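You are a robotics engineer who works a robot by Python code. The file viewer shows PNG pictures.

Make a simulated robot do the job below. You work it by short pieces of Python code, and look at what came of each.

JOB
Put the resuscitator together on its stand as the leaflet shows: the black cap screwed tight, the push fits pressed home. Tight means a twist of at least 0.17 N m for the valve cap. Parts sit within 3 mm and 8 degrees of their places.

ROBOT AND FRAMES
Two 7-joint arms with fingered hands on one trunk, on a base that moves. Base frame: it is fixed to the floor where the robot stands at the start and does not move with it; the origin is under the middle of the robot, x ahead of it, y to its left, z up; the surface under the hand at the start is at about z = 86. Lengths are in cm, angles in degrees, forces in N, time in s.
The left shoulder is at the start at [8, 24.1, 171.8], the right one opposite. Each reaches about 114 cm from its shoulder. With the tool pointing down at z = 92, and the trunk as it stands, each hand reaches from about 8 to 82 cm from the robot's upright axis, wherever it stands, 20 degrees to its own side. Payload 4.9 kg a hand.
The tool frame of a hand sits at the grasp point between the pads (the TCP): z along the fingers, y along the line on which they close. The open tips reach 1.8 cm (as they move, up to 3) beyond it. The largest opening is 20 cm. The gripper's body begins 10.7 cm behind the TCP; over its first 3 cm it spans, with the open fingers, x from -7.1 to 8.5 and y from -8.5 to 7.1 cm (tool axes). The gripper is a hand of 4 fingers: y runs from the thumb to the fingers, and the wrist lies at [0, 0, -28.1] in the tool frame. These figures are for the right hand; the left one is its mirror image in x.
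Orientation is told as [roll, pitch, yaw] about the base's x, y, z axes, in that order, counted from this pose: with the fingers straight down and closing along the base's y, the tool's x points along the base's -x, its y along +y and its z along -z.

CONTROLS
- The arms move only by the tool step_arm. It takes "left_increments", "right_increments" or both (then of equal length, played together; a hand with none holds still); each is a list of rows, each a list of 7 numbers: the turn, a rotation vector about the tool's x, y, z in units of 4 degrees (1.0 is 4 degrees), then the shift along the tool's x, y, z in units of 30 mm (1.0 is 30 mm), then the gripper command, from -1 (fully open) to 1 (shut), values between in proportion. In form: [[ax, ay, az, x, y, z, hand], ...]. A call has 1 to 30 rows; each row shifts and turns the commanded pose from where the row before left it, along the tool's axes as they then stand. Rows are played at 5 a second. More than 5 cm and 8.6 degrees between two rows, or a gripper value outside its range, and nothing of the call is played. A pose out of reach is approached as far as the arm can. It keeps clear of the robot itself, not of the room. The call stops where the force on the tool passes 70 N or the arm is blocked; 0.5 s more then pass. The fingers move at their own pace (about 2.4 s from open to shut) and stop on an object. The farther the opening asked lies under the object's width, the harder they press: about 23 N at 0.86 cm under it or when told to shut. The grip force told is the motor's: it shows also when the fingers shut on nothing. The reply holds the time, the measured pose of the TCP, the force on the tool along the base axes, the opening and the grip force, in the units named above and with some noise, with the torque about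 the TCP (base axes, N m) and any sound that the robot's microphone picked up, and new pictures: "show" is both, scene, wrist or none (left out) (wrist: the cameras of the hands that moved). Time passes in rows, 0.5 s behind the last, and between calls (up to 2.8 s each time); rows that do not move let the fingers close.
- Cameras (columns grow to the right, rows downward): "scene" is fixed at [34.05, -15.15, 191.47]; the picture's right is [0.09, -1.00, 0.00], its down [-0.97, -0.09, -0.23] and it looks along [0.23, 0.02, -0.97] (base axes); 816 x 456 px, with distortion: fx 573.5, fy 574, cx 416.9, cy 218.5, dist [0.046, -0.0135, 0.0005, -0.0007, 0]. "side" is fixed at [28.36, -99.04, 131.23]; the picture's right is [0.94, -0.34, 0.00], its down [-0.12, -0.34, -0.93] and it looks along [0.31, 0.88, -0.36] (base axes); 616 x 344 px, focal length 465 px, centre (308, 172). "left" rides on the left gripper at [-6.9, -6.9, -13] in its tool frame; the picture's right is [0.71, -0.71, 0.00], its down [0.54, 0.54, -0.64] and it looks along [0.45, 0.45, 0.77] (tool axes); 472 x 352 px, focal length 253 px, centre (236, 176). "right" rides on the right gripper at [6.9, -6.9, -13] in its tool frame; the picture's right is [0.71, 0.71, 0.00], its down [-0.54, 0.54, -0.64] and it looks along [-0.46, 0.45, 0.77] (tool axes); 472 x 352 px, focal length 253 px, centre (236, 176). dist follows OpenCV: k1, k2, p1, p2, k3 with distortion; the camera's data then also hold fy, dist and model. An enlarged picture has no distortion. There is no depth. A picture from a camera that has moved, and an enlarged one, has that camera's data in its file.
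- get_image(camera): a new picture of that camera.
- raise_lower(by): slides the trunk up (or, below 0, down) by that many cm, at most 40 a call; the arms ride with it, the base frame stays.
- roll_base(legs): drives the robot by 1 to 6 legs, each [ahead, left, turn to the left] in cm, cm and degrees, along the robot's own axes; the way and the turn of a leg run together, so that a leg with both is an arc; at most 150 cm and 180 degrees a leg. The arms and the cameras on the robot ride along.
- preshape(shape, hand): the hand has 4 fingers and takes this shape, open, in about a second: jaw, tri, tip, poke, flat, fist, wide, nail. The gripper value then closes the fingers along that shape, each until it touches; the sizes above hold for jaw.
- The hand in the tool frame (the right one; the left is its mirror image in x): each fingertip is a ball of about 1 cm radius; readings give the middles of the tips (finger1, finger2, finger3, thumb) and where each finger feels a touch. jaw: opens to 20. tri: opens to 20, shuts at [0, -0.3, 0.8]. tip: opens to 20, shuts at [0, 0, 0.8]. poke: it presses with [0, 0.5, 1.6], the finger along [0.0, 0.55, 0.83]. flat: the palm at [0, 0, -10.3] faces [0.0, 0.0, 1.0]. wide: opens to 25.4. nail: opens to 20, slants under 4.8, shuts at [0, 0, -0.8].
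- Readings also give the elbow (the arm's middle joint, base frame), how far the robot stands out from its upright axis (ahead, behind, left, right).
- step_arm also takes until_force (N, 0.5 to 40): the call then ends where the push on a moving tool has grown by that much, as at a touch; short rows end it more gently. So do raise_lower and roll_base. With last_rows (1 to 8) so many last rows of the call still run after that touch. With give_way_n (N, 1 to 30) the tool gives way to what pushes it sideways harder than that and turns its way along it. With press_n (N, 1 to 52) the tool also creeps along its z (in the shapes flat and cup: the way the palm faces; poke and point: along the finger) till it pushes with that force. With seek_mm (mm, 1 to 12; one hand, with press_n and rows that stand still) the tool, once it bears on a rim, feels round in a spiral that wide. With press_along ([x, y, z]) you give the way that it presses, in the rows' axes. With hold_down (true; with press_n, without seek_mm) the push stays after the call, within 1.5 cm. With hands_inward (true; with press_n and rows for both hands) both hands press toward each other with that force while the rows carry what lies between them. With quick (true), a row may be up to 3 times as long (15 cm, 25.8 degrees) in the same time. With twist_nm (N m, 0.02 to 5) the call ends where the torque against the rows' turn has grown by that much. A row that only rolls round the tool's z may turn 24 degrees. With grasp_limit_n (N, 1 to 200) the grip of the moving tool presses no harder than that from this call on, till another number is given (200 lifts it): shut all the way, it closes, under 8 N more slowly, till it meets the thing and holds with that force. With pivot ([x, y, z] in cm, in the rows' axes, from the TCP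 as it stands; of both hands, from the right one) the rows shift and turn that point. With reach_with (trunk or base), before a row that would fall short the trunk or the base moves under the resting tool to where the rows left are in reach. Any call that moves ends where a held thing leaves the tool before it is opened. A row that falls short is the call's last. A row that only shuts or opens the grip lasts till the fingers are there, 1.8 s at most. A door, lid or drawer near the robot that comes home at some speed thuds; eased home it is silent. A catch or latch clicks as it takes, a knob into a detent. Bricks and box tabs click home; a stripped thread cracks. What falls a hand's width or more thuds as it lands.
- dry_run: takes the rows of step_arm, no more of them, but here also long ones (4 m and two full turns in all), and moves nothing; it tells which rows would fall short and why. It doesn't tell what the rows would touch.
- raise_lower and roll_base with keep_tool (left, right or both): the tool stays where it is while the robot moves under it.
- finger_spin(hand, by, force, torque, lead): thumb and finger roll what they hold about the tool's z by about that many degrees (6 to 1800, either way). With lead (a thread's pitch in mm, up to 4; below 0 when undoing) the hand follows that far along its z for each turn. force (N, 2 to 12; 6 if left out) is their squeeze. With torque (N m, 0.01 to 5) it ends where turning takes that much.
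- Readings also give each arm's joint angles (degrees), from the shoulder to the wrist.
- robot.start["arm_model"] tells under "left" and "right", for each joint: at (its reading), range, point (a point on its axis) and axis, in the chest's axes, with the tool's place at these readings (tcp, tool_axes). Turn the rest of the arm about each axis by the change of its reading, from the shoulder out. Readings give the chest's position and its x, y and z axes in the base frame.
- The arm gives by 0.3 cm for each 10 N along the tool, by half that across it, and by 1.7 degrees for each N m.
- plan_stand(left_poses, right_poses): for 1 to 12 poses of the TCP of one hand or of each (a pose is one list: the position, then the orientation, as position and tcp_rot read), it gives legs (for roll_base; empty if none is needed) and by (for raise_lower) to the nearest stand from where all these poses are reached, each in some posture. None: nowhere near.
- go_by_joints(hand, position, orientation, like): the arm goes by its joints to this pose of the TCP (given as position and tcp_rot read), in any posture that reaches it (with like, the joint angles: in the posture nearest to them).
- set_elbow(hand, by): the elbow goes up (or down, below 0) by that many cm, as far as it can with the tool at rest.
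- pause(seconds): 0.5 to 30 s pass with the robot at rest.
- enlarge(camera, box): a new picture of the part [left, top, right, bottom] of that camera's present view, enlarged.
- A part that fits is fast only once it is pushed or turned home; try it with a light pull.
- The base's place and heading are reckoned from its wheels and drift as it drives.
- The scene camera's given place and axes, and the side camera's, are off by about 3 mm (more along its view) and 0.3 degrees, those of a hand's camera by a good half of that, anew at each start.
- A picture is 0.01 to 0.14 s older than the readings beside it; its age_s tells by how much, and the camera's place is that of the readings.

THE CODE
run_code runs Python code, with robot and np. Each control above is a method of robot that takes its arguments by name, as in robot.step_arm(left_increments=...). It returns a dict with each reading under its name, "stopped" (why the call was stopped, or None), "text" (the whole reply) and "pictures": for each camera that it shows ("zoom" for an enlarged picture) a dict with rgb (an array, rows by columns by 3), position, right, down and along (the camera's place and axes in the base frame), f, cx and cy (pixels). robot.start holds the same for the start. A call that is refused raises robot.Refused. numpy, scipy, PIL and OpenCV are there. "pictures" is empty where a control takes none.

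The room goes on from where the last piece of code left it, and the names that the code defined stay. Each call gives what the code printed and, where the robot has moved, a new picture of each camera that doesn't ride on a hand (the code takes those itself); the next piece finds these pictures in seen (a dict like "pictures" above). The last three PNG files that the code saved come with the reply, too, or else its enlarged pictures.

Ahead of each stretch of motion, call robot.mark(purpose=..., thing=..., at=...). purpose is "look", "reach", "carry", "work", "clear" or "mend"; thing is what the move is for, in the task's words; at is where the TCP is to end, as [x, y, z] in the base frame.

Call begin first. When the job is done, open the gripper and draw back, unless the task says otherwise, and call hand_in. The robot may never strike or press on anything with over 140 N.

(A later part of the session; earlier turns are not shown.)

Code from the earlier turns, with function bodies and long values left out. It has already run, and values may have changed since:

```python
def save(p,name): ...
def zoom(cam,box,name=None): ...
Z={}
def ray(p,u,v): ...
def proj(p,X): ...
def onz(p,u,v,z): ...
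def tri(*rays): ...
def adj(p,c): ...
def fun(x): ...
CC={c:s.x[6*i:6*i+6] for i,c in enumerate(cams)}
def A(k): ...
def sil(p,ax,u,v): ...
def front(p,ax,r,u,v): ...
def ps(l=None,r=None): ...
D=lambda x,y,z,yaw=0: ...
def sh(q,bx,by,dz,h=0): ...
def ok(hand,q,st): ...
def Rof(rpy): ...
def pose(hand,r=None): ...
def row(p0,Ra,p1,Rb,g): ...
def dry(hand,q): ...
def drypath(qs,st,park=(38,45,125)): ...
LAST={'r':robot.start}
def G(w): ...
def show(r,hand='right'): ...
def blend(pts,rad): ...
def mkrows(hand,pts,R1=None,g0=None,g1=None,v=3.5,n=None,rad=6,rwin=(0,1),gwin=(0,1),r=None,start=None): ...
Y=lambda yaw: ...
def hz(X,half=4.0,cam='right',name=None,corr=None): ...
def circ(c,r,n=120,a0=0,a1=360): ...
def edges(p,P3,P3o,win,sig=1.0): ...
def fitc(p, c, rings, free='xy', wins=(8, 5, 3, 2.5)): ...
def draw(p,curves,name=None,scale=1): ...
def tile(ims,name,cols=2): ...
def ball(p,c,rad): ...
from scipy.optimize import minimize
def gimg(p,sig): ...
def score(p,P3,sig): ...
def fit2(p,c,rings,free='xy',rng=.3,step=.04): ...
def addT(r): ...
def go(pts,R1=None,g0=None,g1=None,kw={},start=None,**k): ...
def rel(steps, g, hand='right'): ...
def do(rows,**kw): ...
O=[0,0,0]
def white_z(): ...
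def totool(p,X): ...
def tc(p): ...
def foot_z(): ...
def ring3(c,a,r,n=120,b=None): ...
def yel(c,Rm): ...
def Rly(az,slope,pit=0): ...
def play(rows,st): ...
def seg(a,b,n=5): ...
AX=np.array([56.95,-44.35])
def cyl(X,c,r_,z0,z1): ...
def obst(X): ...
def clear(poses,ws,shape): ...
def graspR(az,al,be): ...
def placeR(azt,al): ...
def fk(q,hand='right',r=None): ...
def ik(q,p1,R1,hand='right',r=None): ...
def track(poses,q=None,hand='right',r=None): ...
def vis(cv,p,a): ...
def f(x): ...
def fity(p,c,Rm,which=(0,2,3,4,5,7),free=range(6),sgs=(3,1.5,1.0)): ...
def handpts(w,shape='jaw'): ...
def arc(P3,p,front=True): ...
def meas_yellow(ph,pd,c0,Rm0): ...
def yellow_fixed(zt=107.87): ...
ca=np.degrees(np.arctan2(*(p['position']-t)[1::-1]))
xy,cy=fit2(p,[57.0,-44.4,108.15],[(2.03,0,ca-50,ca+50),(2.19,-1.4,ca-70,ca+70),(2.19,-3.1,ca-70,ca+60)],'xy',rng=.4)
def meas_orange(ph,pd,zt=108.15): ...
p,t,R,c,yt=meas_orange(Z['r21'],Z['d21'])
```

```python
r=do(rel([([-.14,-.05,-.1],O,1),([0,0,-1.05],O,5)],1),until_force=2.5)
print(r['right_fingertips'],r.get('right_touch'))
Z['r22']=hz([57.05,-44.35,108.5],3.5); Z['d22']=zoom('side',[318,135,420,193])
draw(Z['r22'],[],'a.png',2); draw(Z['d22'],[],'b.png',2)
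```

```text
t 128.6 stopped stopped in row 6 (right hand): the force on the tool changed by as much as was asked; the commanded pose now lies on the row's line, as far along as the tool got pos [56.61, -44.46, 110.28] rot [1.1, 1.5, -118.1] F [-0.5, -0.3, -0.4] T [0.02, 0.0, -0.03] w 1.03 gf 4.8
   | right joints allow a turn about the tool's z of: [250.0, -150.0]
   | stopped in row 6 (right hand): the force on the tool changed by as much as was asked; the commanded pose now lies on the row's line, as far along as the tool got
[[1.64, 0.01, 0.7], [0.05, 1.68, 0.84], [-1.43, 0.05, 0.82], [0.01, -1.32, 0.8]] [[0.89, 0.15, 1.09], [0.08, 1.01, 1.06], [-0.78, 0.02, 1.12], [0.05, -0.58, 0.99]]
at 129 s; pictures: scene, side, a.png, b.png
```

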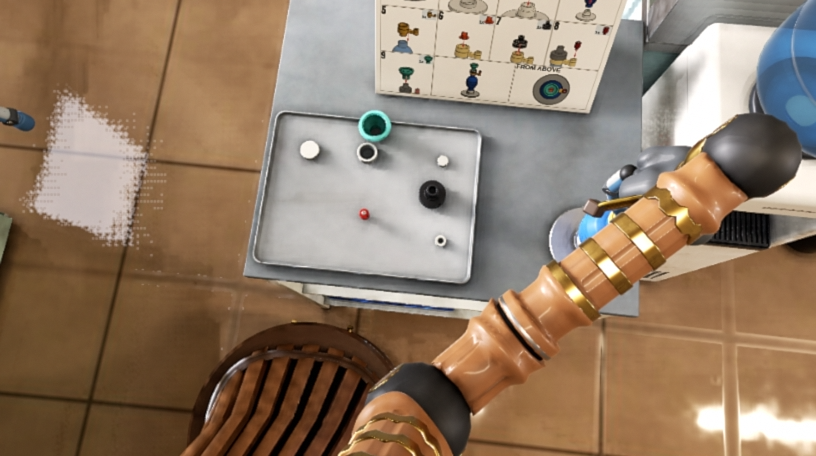

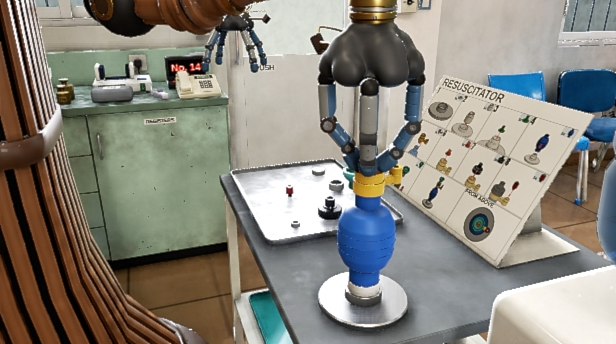

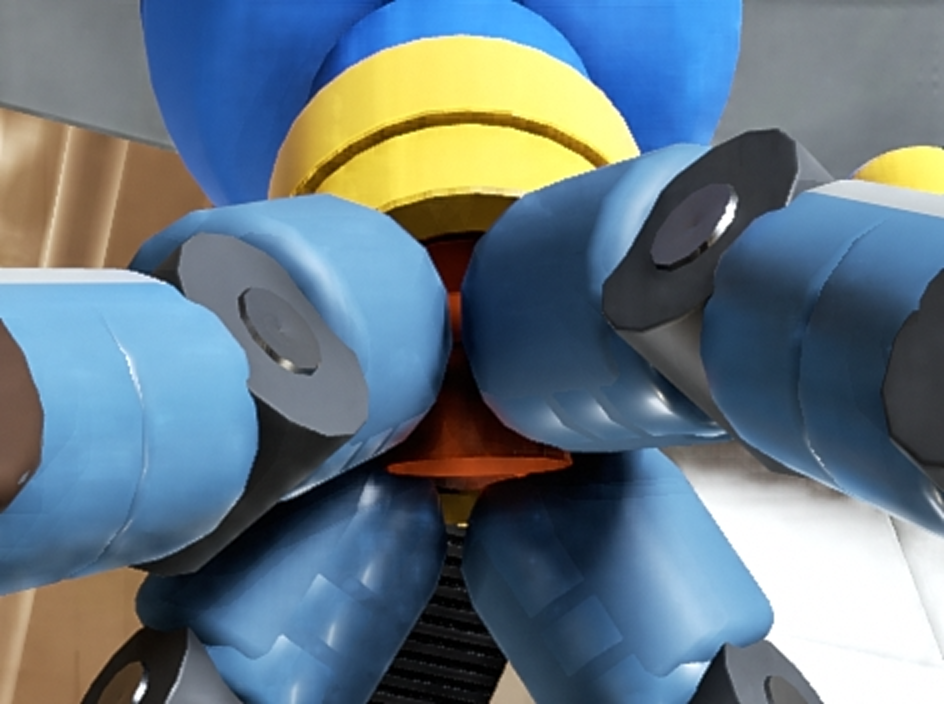

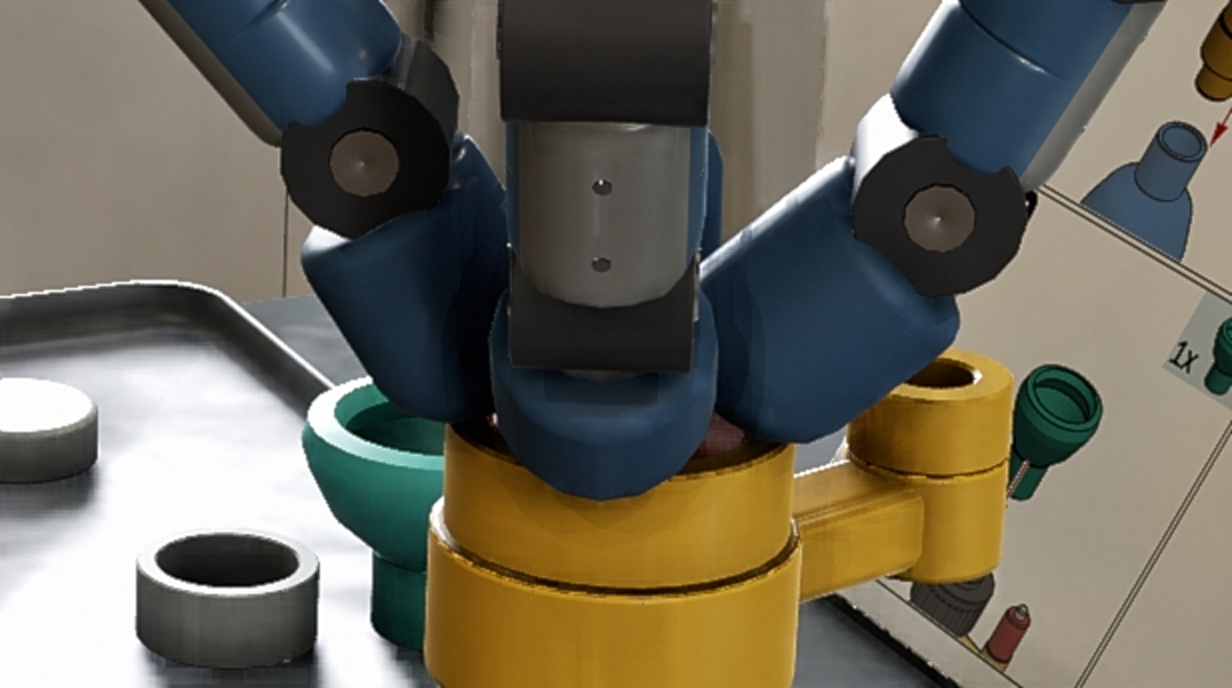

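```python
robot.mark(purpose='clear',thing='orange duckbill valve',at=[56.6,-44.45,110.3])
r=do([[0,0,0,0,0,0,G(3.8)]])
Z['r23']=hz([57.05,-44.35,108.2],2.8); Z['d23']=zoom('side',[318,135,420,193])
p,t,R=tc(Z['r23'])
xy,cy=fit2(p,[56.9,-44.4,108.15],[(1.56,0),(2.03,0)],'xy',rng=.4); print(xy.round(2),t.round(2))
draw(p,cy+[circ(xy[:3]-[0,0,1.2],1.48)],'a.png',2); draw(Z['d23'],[],'b.png',2)
```

```text
t 129.9 stopped None pos [56.59, -44.46, 110.27] rot [1.1, 1.5, -118.1] F [-0.3, -0.7, 0.2] T [0.01, -0.02, 0.06] w 3.67 gf 0.0
   | right joints allow a turn about the tool's z of: [250.0, -150.0]
   mean F [0.18, 0.23, 0.38]
[ 57.09 -44.5  108.15   1.56   2.03] [ 56.75 -44.5  110.21]
at 130 s; pictures: scene, side, a.png, b.png
```

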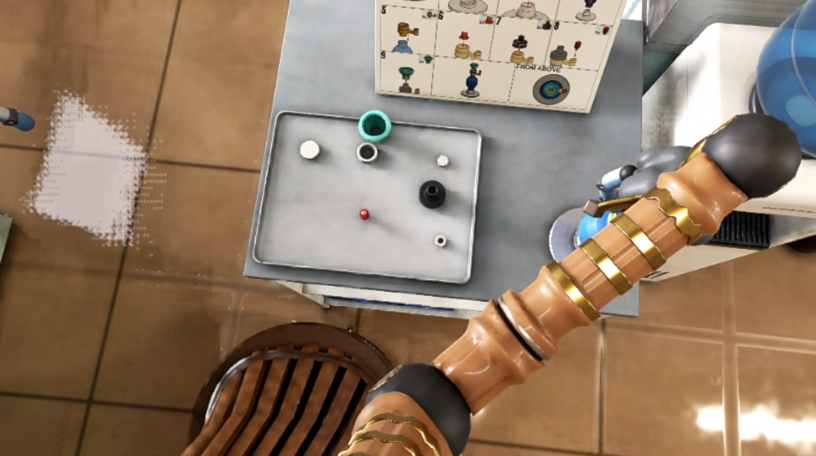

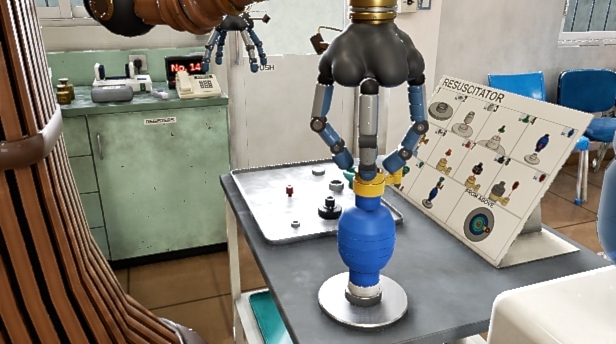

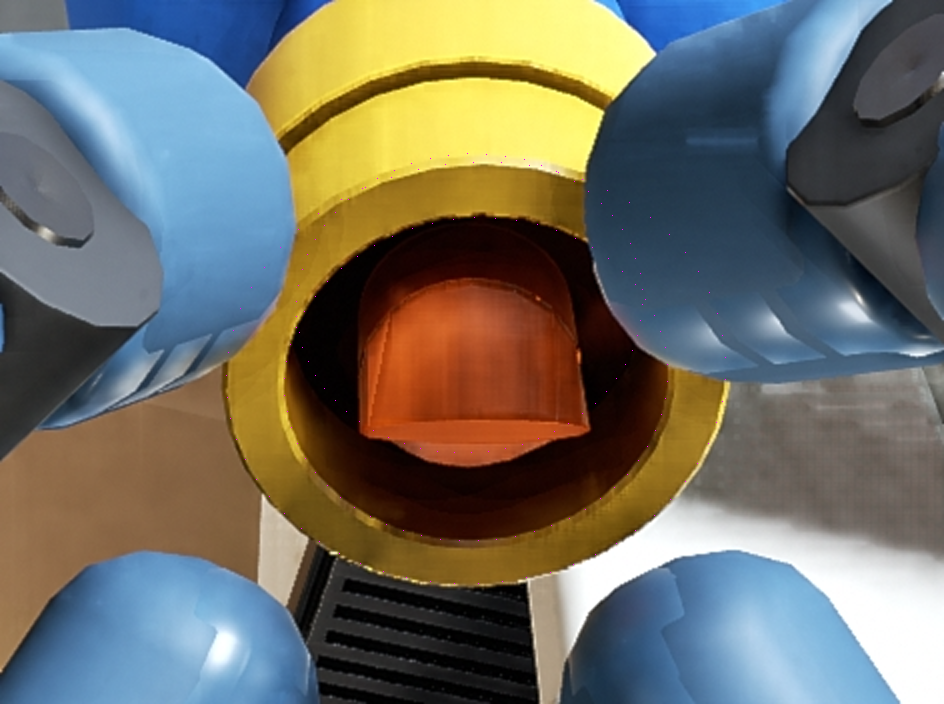

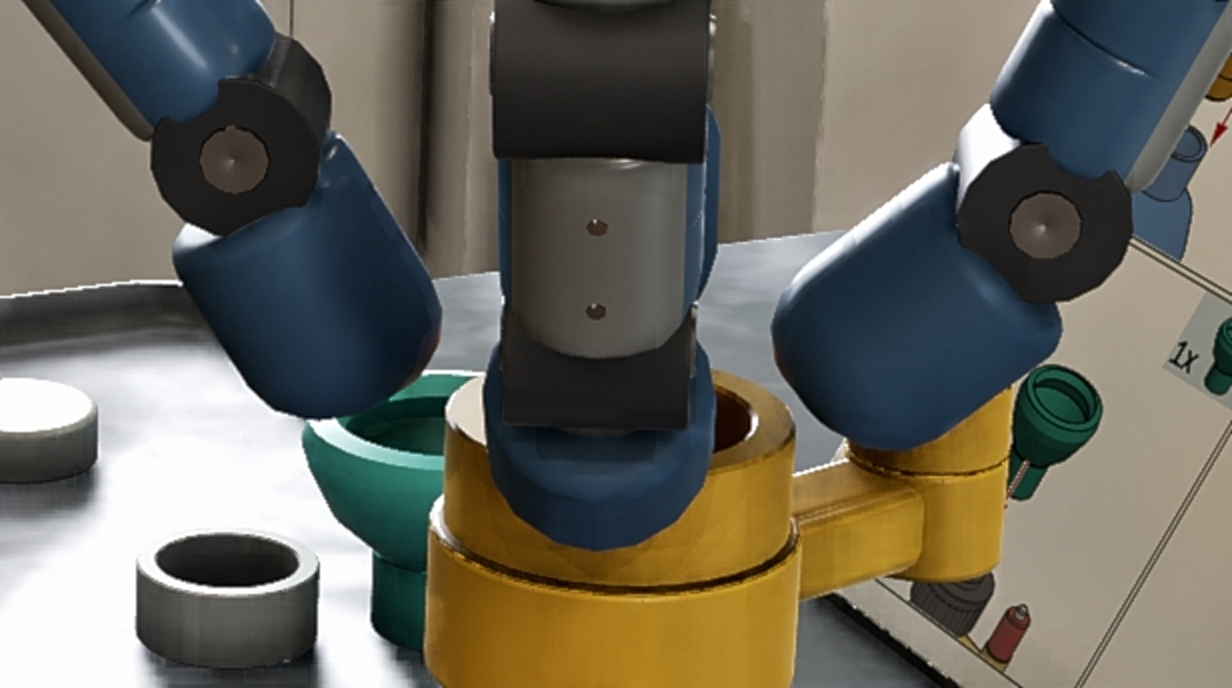

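```python
robot.mark(purpose='reach',thing='black valve cap',at=[63.45,-14.95,90.2])
rows=mkrows('right',[[56.6,-44.45,115],[63.45,-14.95,108],[63.45,-14.95,96]],Y(-45),G(3.8),G(4.2),rwin=(.1,.85),rad=7,v=3.2)
PP=play(rows,pose('right',LAST['r'])); print(len(rows),[round(float(p[2]),1) for p,R in PP])
r=do(rows); print(r['right_joint angles'])
p,t,R=tc(hz([63.45,-14.95,89],3.5))
x,c=fit2(p,[63.45,-14.95,90.5],[(1.08,0),(.78,0),(2.5,-2.2,110,250)],'xy',rng=.5); print(x.round(2),t.round(2)); draw(p,c,'a.png',2)
```

```text
20 [110.6, 111.5, 112.9, 113.9, 113.8, 113.2, 112.6, 112.0, 111.3, 110.7, 110.0, 109.3, 108.1, 106.1, 103.4, 100.8, 98.8, 97.3, 96.3, 96.0]
t 134.8 stopped None pos [63.19, -14.88, 95.92] rot [0.2, 0.1, -44.9] F [-0.3, -0.3, 0.0] T [-0.02, 0.02, 0.0] w 3.96 gf 0.1
   | right joints allow a turn about the tool's z of: [220.0, -120.0]
[1.8, -0.4, 4.5, 89.5, 0.2, -88.8, -51.8]
[ 63.57 -14.91  90.5    1.08   0.78   2.5 ] [ 63.35 -14.83  96.  ]
at 135 s; pictures: scene, side, a.png
```

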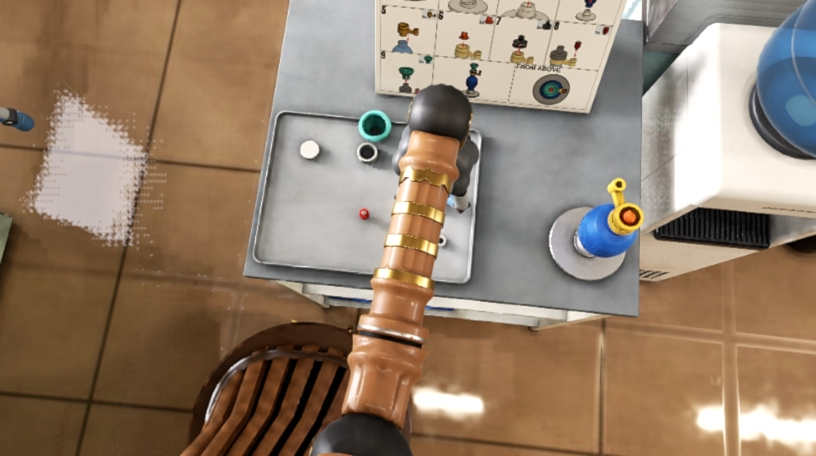

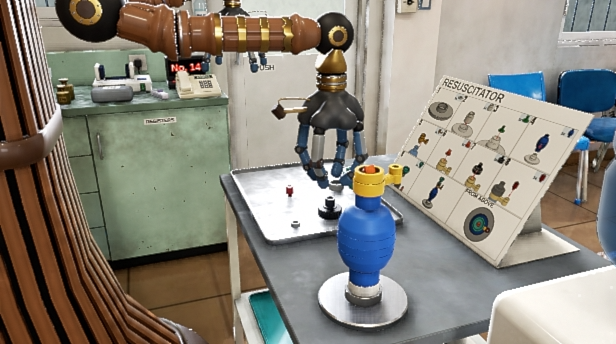

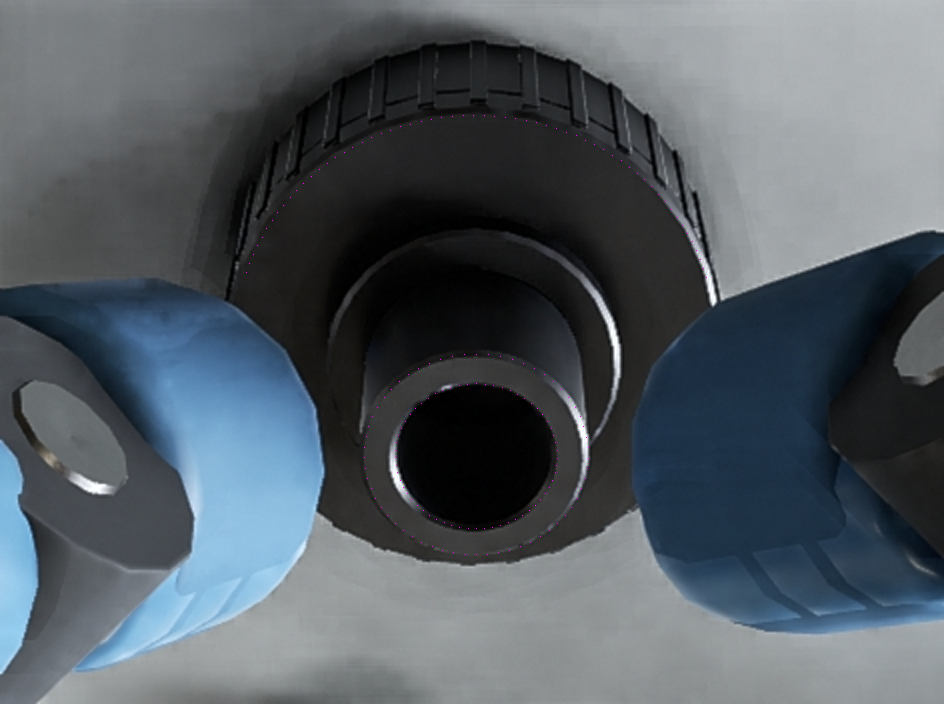

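```python
r=do(rel([([.2,-.08,-3.0],O,3),([0,0,-2.68],O,4)],G(4.2)))
p,t,R=tc(hz([63.45,-14.95,89.5],3.2))
x,c=fit2(p,[63.5,-14.95,90.5],[(1.08,0),(.78,0)],'xy',rng=.3); print(x.round(2),t.round(2),(R.T@(x[:3]-t)).round(2))
x2,c=fit2(p,x[:3],[(1.08,0),(.78,0)],'xyz',rng=.1); print(x2.round(2),(R.T@(x2[:3]-t)).round(2)); draw(p,c,'a.png',2)
zoom('side',[280,175,382,233],'b.png')
```

```text
t 137.1 stopped None pos [63.54, -15.0, 90.25] rot [0.1, 0.0, -44.8] F [-0.1, -0.2, 0.0] T [0.01, -0.02, 0.0] w 3.96 gf 0.1
   | right joints allow a turn about the tool's z of: [220.0, -120.0]
[ 63.71 -14.8   90.5    1.08   0.78] [ 63.69 -14.91  90.34] [ 0.06  0.09 -0.16]
[ 63.64 -14.81  90.59   1.08   0.78] [ 0.1   0.03 -0.25]
at 137 s; pictures: scene, side, a.png, b.png
```

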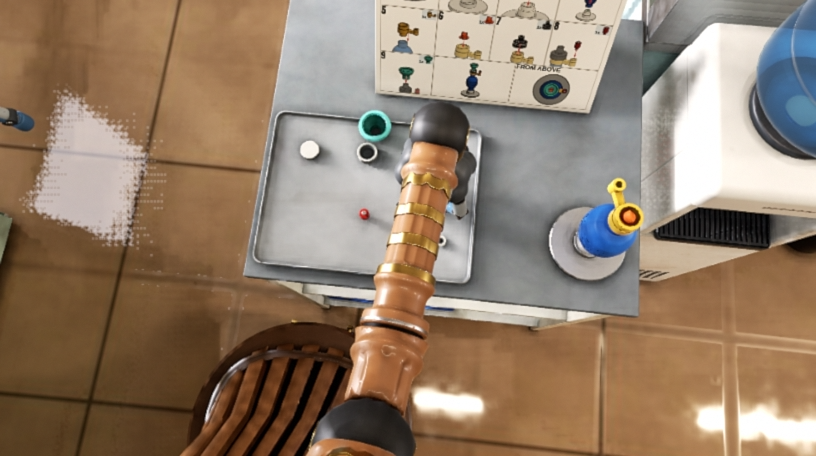

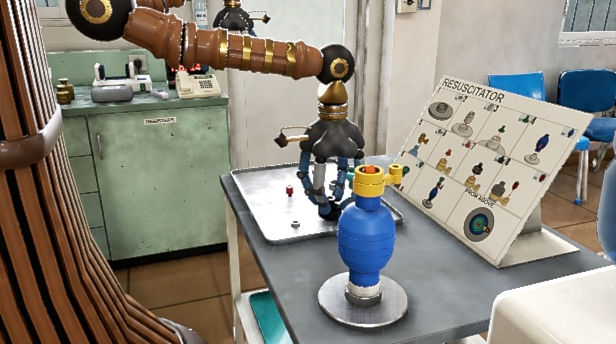

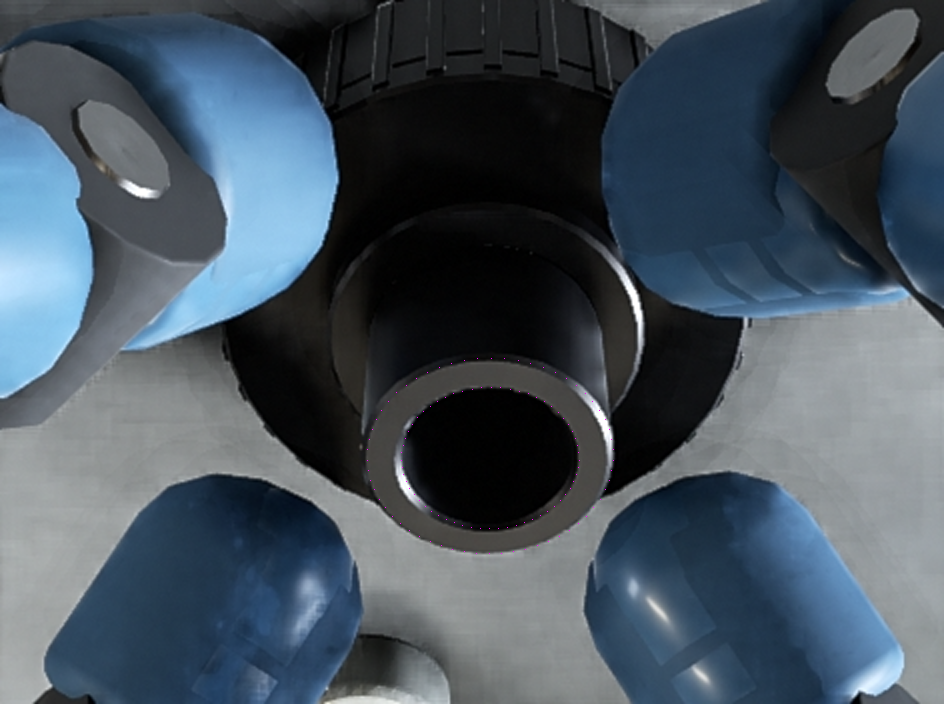

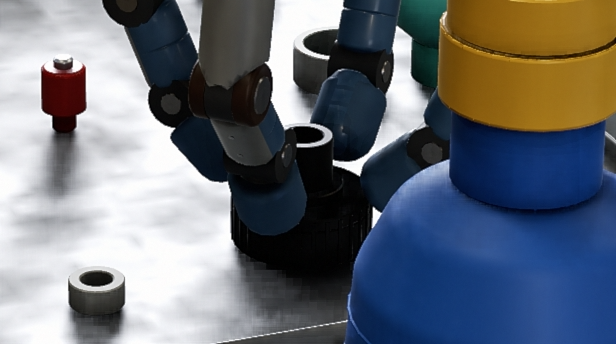

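```python
r=do(rel([([0,.09,0],O,1)],G(3.2))+[[0,0,0,0,0,0,1]]*3,grasp_limit_n=200)
print(r['right_fingertips'],r.get('right_touch'))
p,t,R=tc(hz([63.45,-14.95,89.5],3.2))
x2,c=fit2(p,t+R@[0,0,-.22],[(1.08,0),(.78,0)],'xyz',rng=.2); print(x2.round(2),(R.T@(x2[:3]-t)).round(2)); draw(p,c,'a.png',2)
```

```text
t 138.7 stopped None pos [63.67, -14.97, 90.31] rot [0.1, 0.1, -44.9] F [-0.3, -0.3, -0.4] T [-0.01, 0.0, -0.03] w 3.19 gf 22.6
   | right joints allow a turn about the tool's z of: [220.0, -120.0]
   mean F [0.03, 0.31, -0.15]
[[1.72, 0.06, 0.37], [-0.05, 1.57, 0.29], [-1.92, 0.01, 0.51], [0.0, -1.89, 0.56]] [[1.17, 0.01, 1.05], [-0.22, 1.04, 0.31], [-1.39, -0.14, 1.04], [-0.01, -1.24, 0.51]]
[ 63.66 -15.09  90.59   1.08   0.78] [-0.19 -0.1  -0.4 ]
at 139 s; pictures: scene, side, a.png
```

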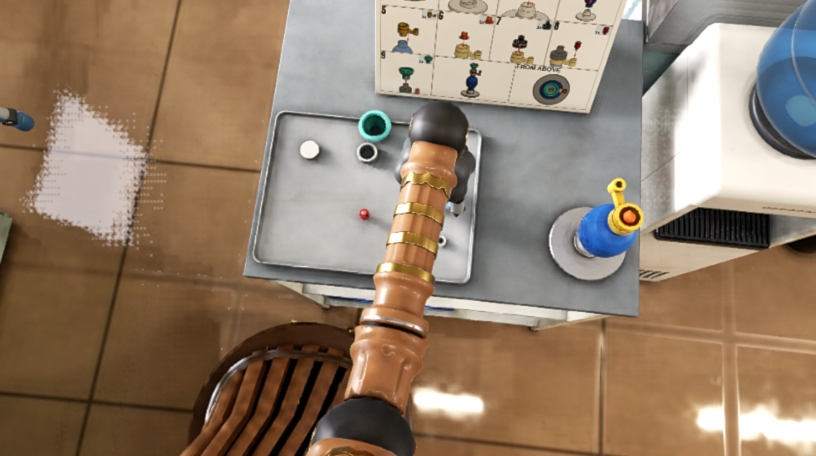

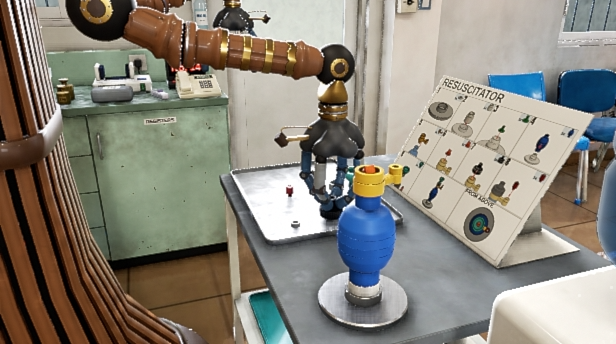

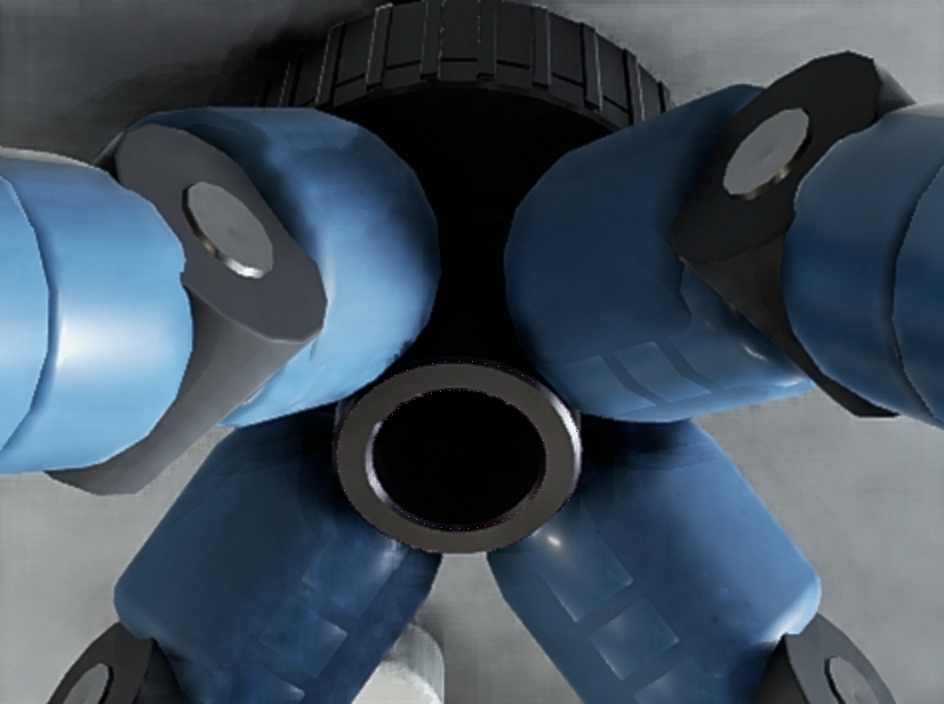

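```python
robot.mark(purpose='carry',thing='black valve cap',at=[57.05,-44.45,111.3])
rows=mkrows('right',[[63.6,-15,108],[59,-35,116.5],[57.05,-44.45,116.5],[57.05,-44.45,113.4]],Y(26),1,rwin=(.1,.85),rad=7,v=3.2)
PP=play(rows,pose('right',LAST['r'])); print(len(rows),[(round(float(np.linalg.norm(p[:2]-AX)),1),round(float(p[2]),1)) for p,R in PP]); print(track(PP).round(0)[[10,14,17,-1]])
t_=robot.dry_run(right_increments=rows)['text'].split('\n')[0]; print(t_)
if t_.startswith('every'):
    r=do(rows); print(r['right_joint angles'],r['right_fingertips'],r.get('right_touch'))
    Z['r24']=hz([57.05,-44.45,110],4.2); Z['d24']=zoom('side',[318,130,420,188])
    draw(Z['r24'],[],'a.png',2); draw(Z['d24'],[],'b.png',2)
```

```text
23 [(30.1, 90.6), (30.1, 91.4), (30.1, 92.7), (30.1, 94.5), (30.1, 96.8), (30.1, 99.5), (30.0, 102.4), (29.4, 105.1), (28.0, 107.6), (25.9, 109.5), (23.3, 110.8), (20.7, 111.9), (18.1, 113.0), (15.4, 114.1), (12.7, 115.0), (10.0, 115.8), (7.2, 116.3), (4.4, 116.5), (2.2, 116.3), (0.5, 115.6), (0.1, 114.5), (0.1, 113.7), (0.1, 113.4)]
[[   7.    2.    9.  107.   -0. -109.  -96.    0.]
 [  15.    5.   14.  109.   -1. -115. -132.    0.]
 [   4.   11.   38.  106.   -8. -115. -161.    0.]
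 [   9.   13.   38.  100.   -9. -110. -166.    0.]]
every row is in reach
t 145.0 stopped None pos [56.8, -44.56, 113.4] rot [0.0, 0.2, 26.0] F [0.5, -1.0, -0.8] T [-0.01, 0.02, -0.01] w 3.24 gf 22.6
   | right joints allow a turn about the tool's z of: [360.0, 0.0]
[-6.0, 16.4, 57.7, 101.5, -14.7, -109.7, -172.0] [[1.57, -0.08, 0.38], [-0.02, 1.46, 0.3], [-1.78, 0.03, 0.36], [-0.04, -2.07, 0.51]] [[1.07, -0.06, 0.44], [-0.23, 0.87, 0.29], [-1.25, -0.2, 0.53], [-0.12, -1.31, 0.46]]
at 145 s; pictures: scene, side, a.png, b.png
```

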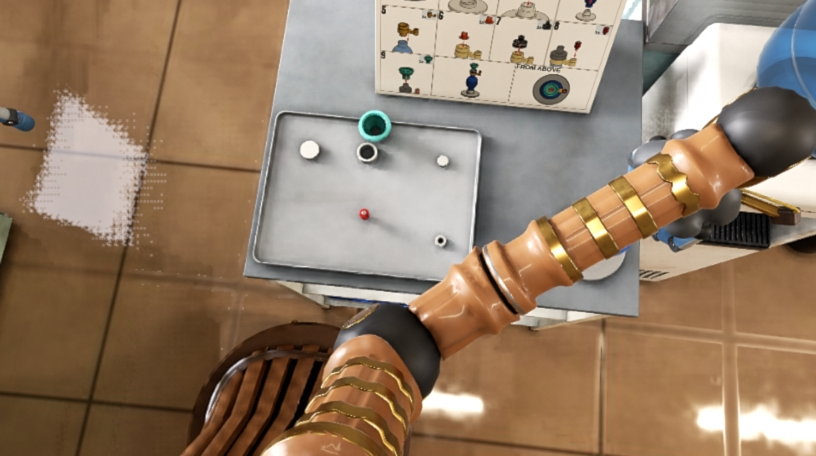

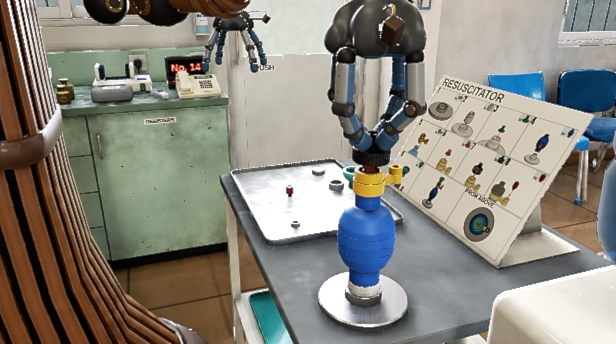

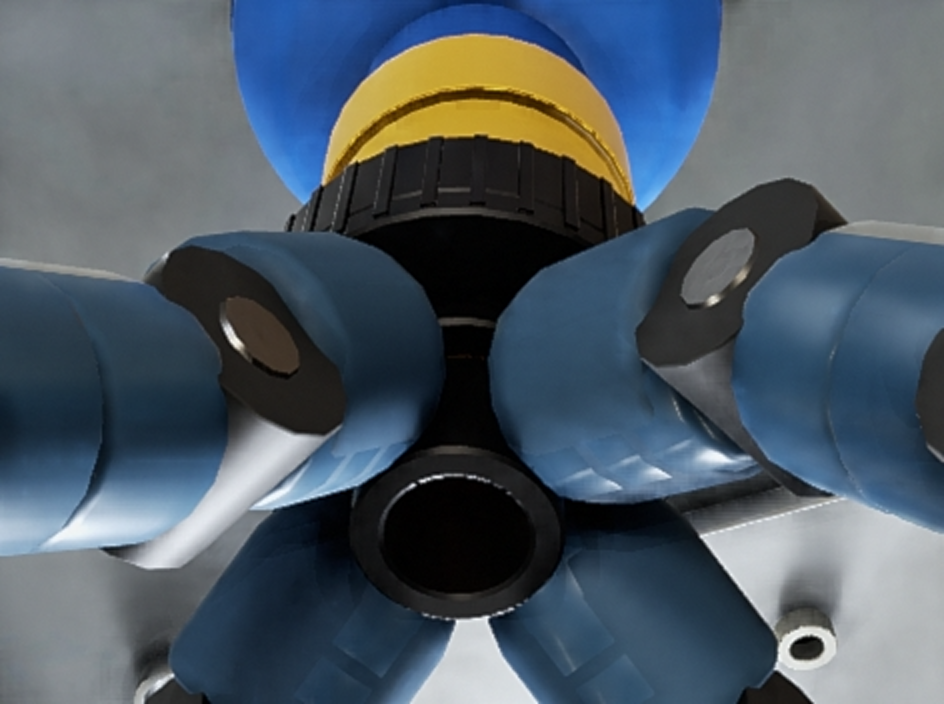

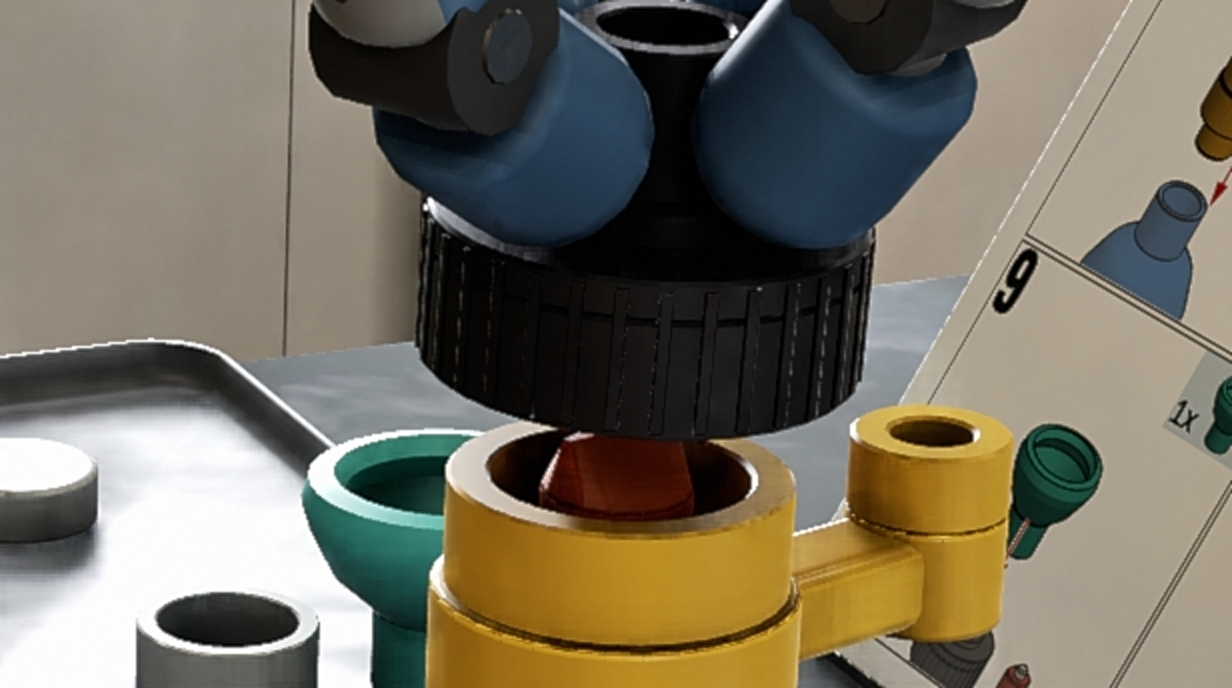

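```python
def sel(P3,a0,a1): return P3[np.arange(int(a0/1.5),int(a1/1.5))%240]
def meas_cap(ph,pd,zt=108.15):
    p,t,R=tc(ph); q=adj(pd,CC['d'])
    ca=np.degrees(np.arctan2(*(p['position']-t)[1::-1]))
    xy,cy=fit2(p,[57.05,-44.45,zt],[(2.19,-1.4,ca-60,ca+60),(2.19,-3.1,ca-70,ca+70)],'xy',rng=.4)
    xd,cd=fit2(q,[56.91,-44.54,108.2],[(2.03,0,150,340),(1.56,0,150,340),(2.19,-1.4,170,320)],'xy',rng=.1)
    q=dict(q); q['position']=q['position']-(xd[:3]-xy[:3])
    def mk(y):
        ax=np.array([y[3],y[4],1]); ax/=np.linalg.norm(ax); c=t+R@[-.15,-.15,-.35]+y[:3]; g=lambda dz,r_:ring3(c-dz*ax,ax,r_,240,b=[1,0,0])
        return c,ax,[g(0,1.08),g(0,.78),g(2.2,2.5),g(y[5],y[6])]
    def g(y):
        c,ax,cv=mk(y)
        s=score(p,cv[0],sg)+score(p,cv[1],sg)+score(p,sel(cv[2],ca-25,ca+25),sg)*2+2*score(p,sel(cv[3],ca-45,ca+45),sg)+2*score(q,sel(cv[3],160,325),sg)+score(q,sel(cv[1],-30,150),sg)+score(q,sel(cv[2],160,320),sg)
        return -s+(y[2]/.2)**2*3+((y[5]-4.03)/.05)**2*5+((y[6]-2.56)/.02)**2*5
    res=[]
    for dx in (-.1,.1):
      for dy in (-.1,.1):
        y=np.array([dx,dy,0,0,0.,4.03,2.56])
        for sg in (3,1.5,1.0,1.0): o=minimize(g,y,method='Nelder-Mead',options=dict(initial_simplex=np.vstack([y,y+np.diag([.05,.05,.05,.02,.02,.02,.02])]),xatol=2e-3,fatol=1e-1)); y=o.x
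        res.append((o.fun,y))
    res.sort(key=lambda a:a[0])
    for fv,y in res[:4]:
        c,ax,cv=mk(y); print(round(fv),'bottom offset',(c-y[5]*ax-xy[:3]).round(2),'tilt',np.degrees(ax[:2]).round(1),y[5:].round(2),'top in tool',(R.T@(c-t)).round(2))
    y=res[0][1]; c,ax,cv=mk(y); yc=[circ(xy[:3],2.03),circ(xy[:3],1.56)]
    draw(p,cy+cv,'a.png',2); draw(q,yc+cv,'b.png',2); print('yellow',xy[:3].round(2),xd[:3].round(2),'tool',t.round(2))
    return t,R,c-y[5]*ax,ax,xy[:3]
t,R,cb,ax,yt=meas_cap(Z['r24'],Z['d24'])
```

```text
-6128 bottom offset [ 0.03 -0.24  1.47] tilt [ 1.5 -1.2] [4.06 2.55] top in tool [-0.27 -0.21 -0.29]
-6128 bottom offset [ 0.03 -0.24  1.47] tilt [ 1.5 -1.2] [4.06 2.55] top in tool [-0.27 -0.21 -0.29]
-6128 bottom offset [ 0.03 -0.24  1.47] tilt [ 1.5 -1.2] [4.06 2.55] top in tool [-0.27 -0.21 -0.29]
-6041 bottom offset [ 0.02 -0.25  1.45] tilt [ 1.8 -0.7] [4.07 2.53] top in tool [-0.29 -0.2  -0.29]
yellow [ 57.01 -44.44 108.15] [ 56.91 -44.53 108.2 ] tool [ 56.8  -44.69 113.38]
at 145 s; pictures: a.png, b.png
```

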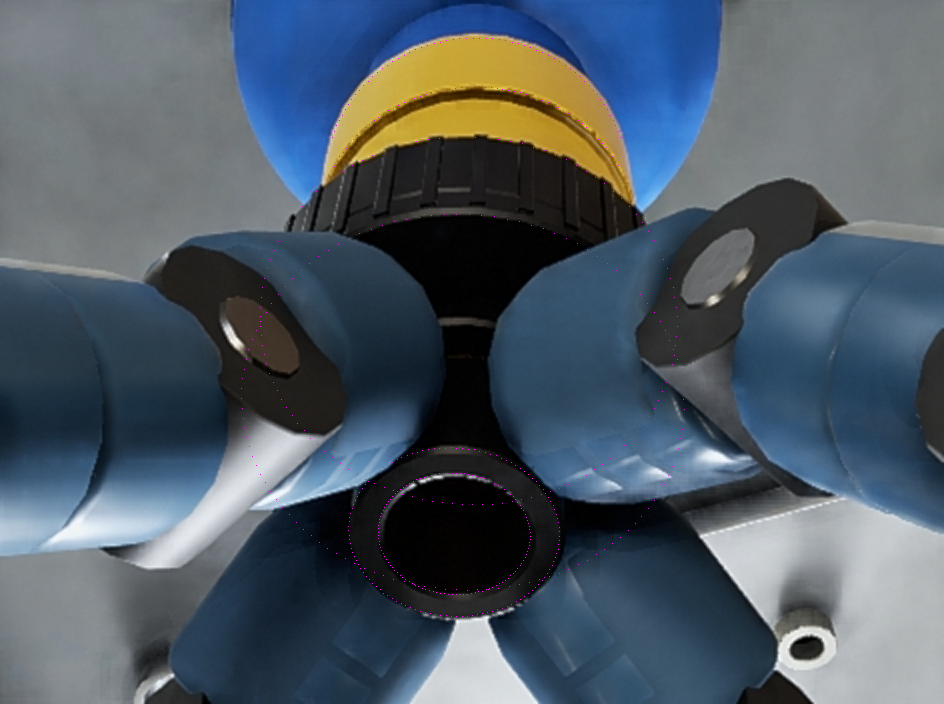

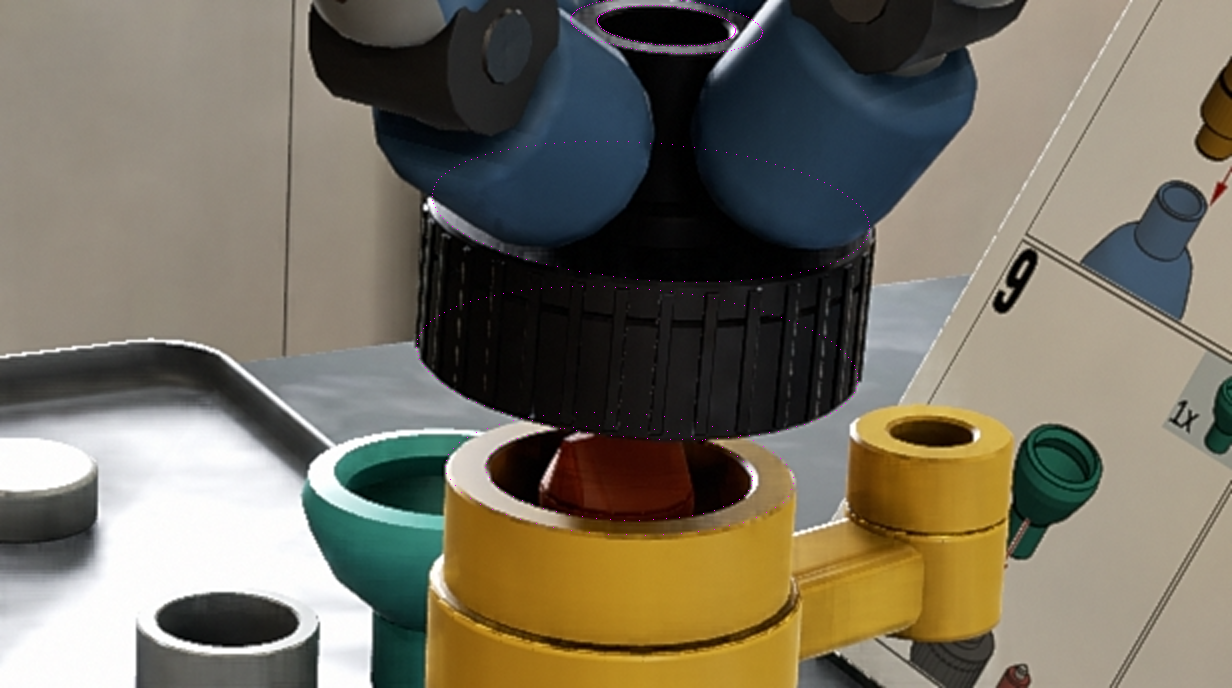

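```python
cbT=R.T@(cb-t); axT=R.T@ax
r=do(rel([([-.03,.24,-.9],[-1.2,-1.5,-4],3,cb-t),([0,0,-2.0],O,9)],1),until_force=4)
print(r['right_joint angles'],r['right_fingertips'],r.get('right_touch'))
Z['r25']=hz([57.05,-44.45,108.5],4.2); Z['d25']=zoom('side',[318,140,420,198])
draw(Z['r25'],[],'a.png',2); draw(Z['d25'],[],'b.png',2)
```

```text
t 148.0 stopped stopped in row 12 (right hand): the force on the tool changed by as much as was asked; the commanded pose now lies on the row's line, as far along as the tool got pos [56.84, -44.13, 111.02] rot [-1.6, -0.6, 21.8] F [0.2, 0.6, -0.9] T [0.01, 0.05, 0.01] w 3.23 gf 23.0
   | right joints allow a turn about the tool's z of: [360.0, -10.0]
   | stopped in row 12 (right hand): the force on the tool changed by as much as was asked; the commanded pose now lies on the row's line, as far along as the tool got
[-8.9, 13.4, 58.9, 100.8, -11.8, -105.7, -165.1] [[1.57, -0.08, 0.38], [-0.02, 1.65, 0.3], [-1.76, -0.12, 0.46], [-0.04, -2.07, 0.51]] [[1.07, 0.0, 0.6], [-0.22, 0.86, 0.29], [-1.1, -0.18, 0.51], [-0.12, -1.31, 0.51]]
at 148 s; pictures: scene, side, a.png, b.png
```

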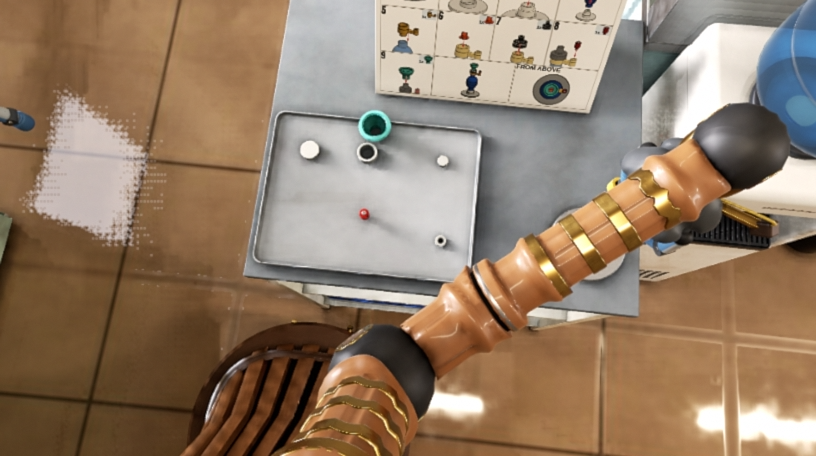

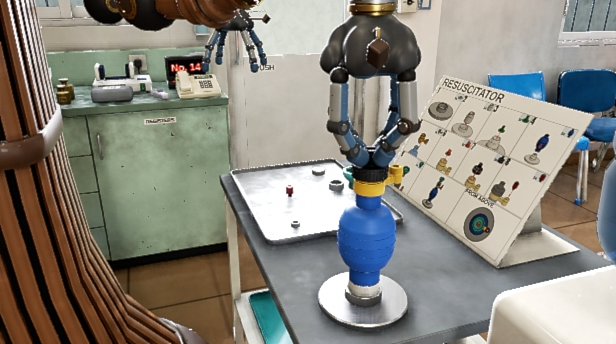

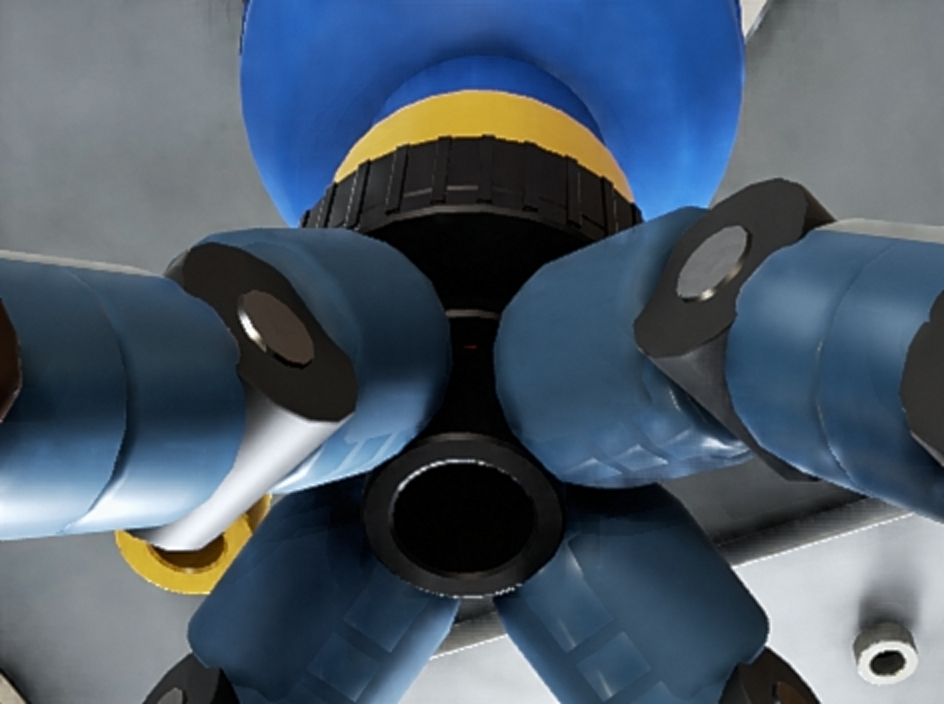

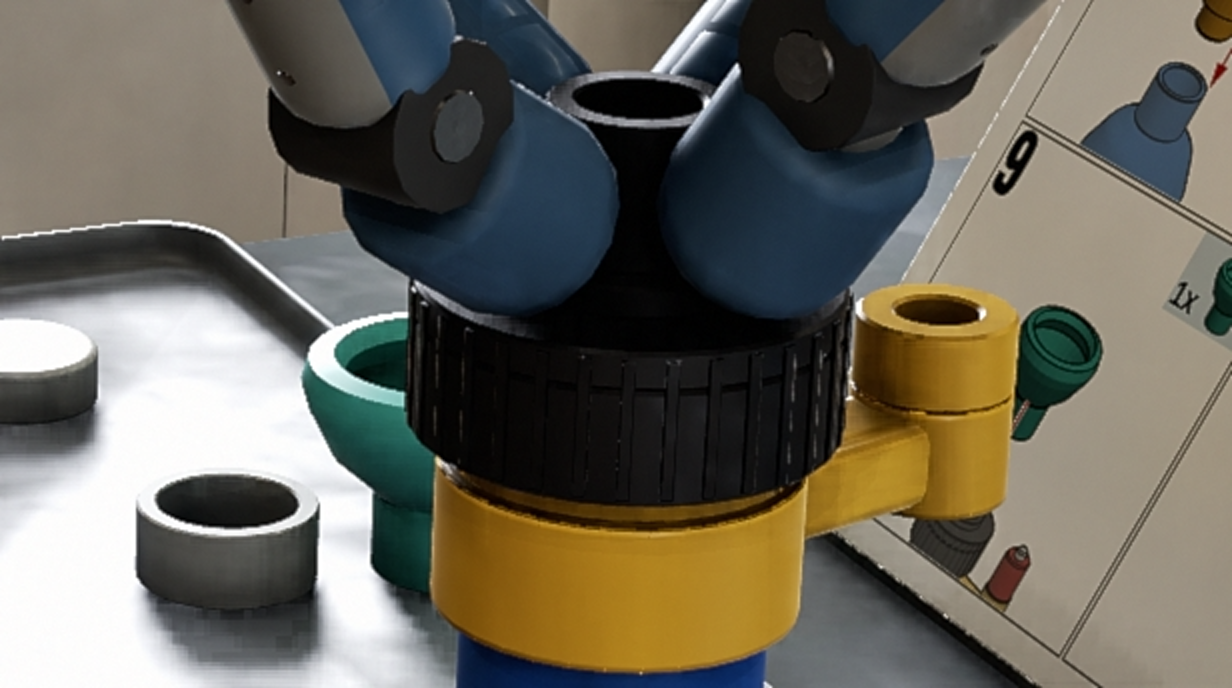

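```python
def state(name='b.png'):
    z=zoom('side',[318,140,420,215]); q=adj(z,CC['d'])
    xd,cd=fit2(q,[56.91,-44.54,108.2],[(2.19,-1.4,190,300),(2.19,-3.1,165,320)],'xy',rng=.3)
    best=max((sum(score(q,circ(xd[:3]+[5.2*np.cos(a),5.2*np.sin(a),-.65],r_),1.2) for r_ in (1.0,.54)),np.degrees(a)) for a in np.radians(np.arange(-180,180,.5)))
    gap=max((score(q,circ(xd[:3]+[0,0,-1.4+g],2.55,120,160,325),1.0),g) for g in np.arange(-.05,.7,.01))
    print('   axis',xd[:2].round(2),'arm az',best[1].round(1),'(%d)'%best[0],'gap',gap[1].round(2))
    draw(q,cd+[circ(xd[:3]+[5.2*np.cos(np.radians(best[1])),5.2*np.sin(np.radians(best[1])),-.65],1.0)],name,2)
def turn(deg,step,still=0,**kw):
    p,R=pose('right',LAST['r']); n=int(np.ceil(abs(deg)/step))
    return do(rel([(O,[0,0,-deg],n,R@cbT)]+([(O,O,still)] if still else []),1),**kw)
state()
robot.mark(purpose='work',thing='black valve cap',at=[56.85,-44.15,110.6])
r=turn(90,7.5,press_n=10,twist_nm=0.2)
state()
```

```text
axis [ 57.05 -44.48] arm az 16.5 (1318) gap 0.48
t 150.9 stopped None pos [57.39, -43.93, 110.99] rot [-1.6, -0.6, -68.1] F [-1.0, -0.6, 8.9] T [-0.09, 0.08, 0.04] w 3.24 gf 22.9
   | right joints allow a turn about the tool's z of: [300.0, -100.0]
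   axis [ 57.2  -44.25] arm az 14.0 (1353) gap 0.44
at 151 s; pictures: scene, side, b.png
```

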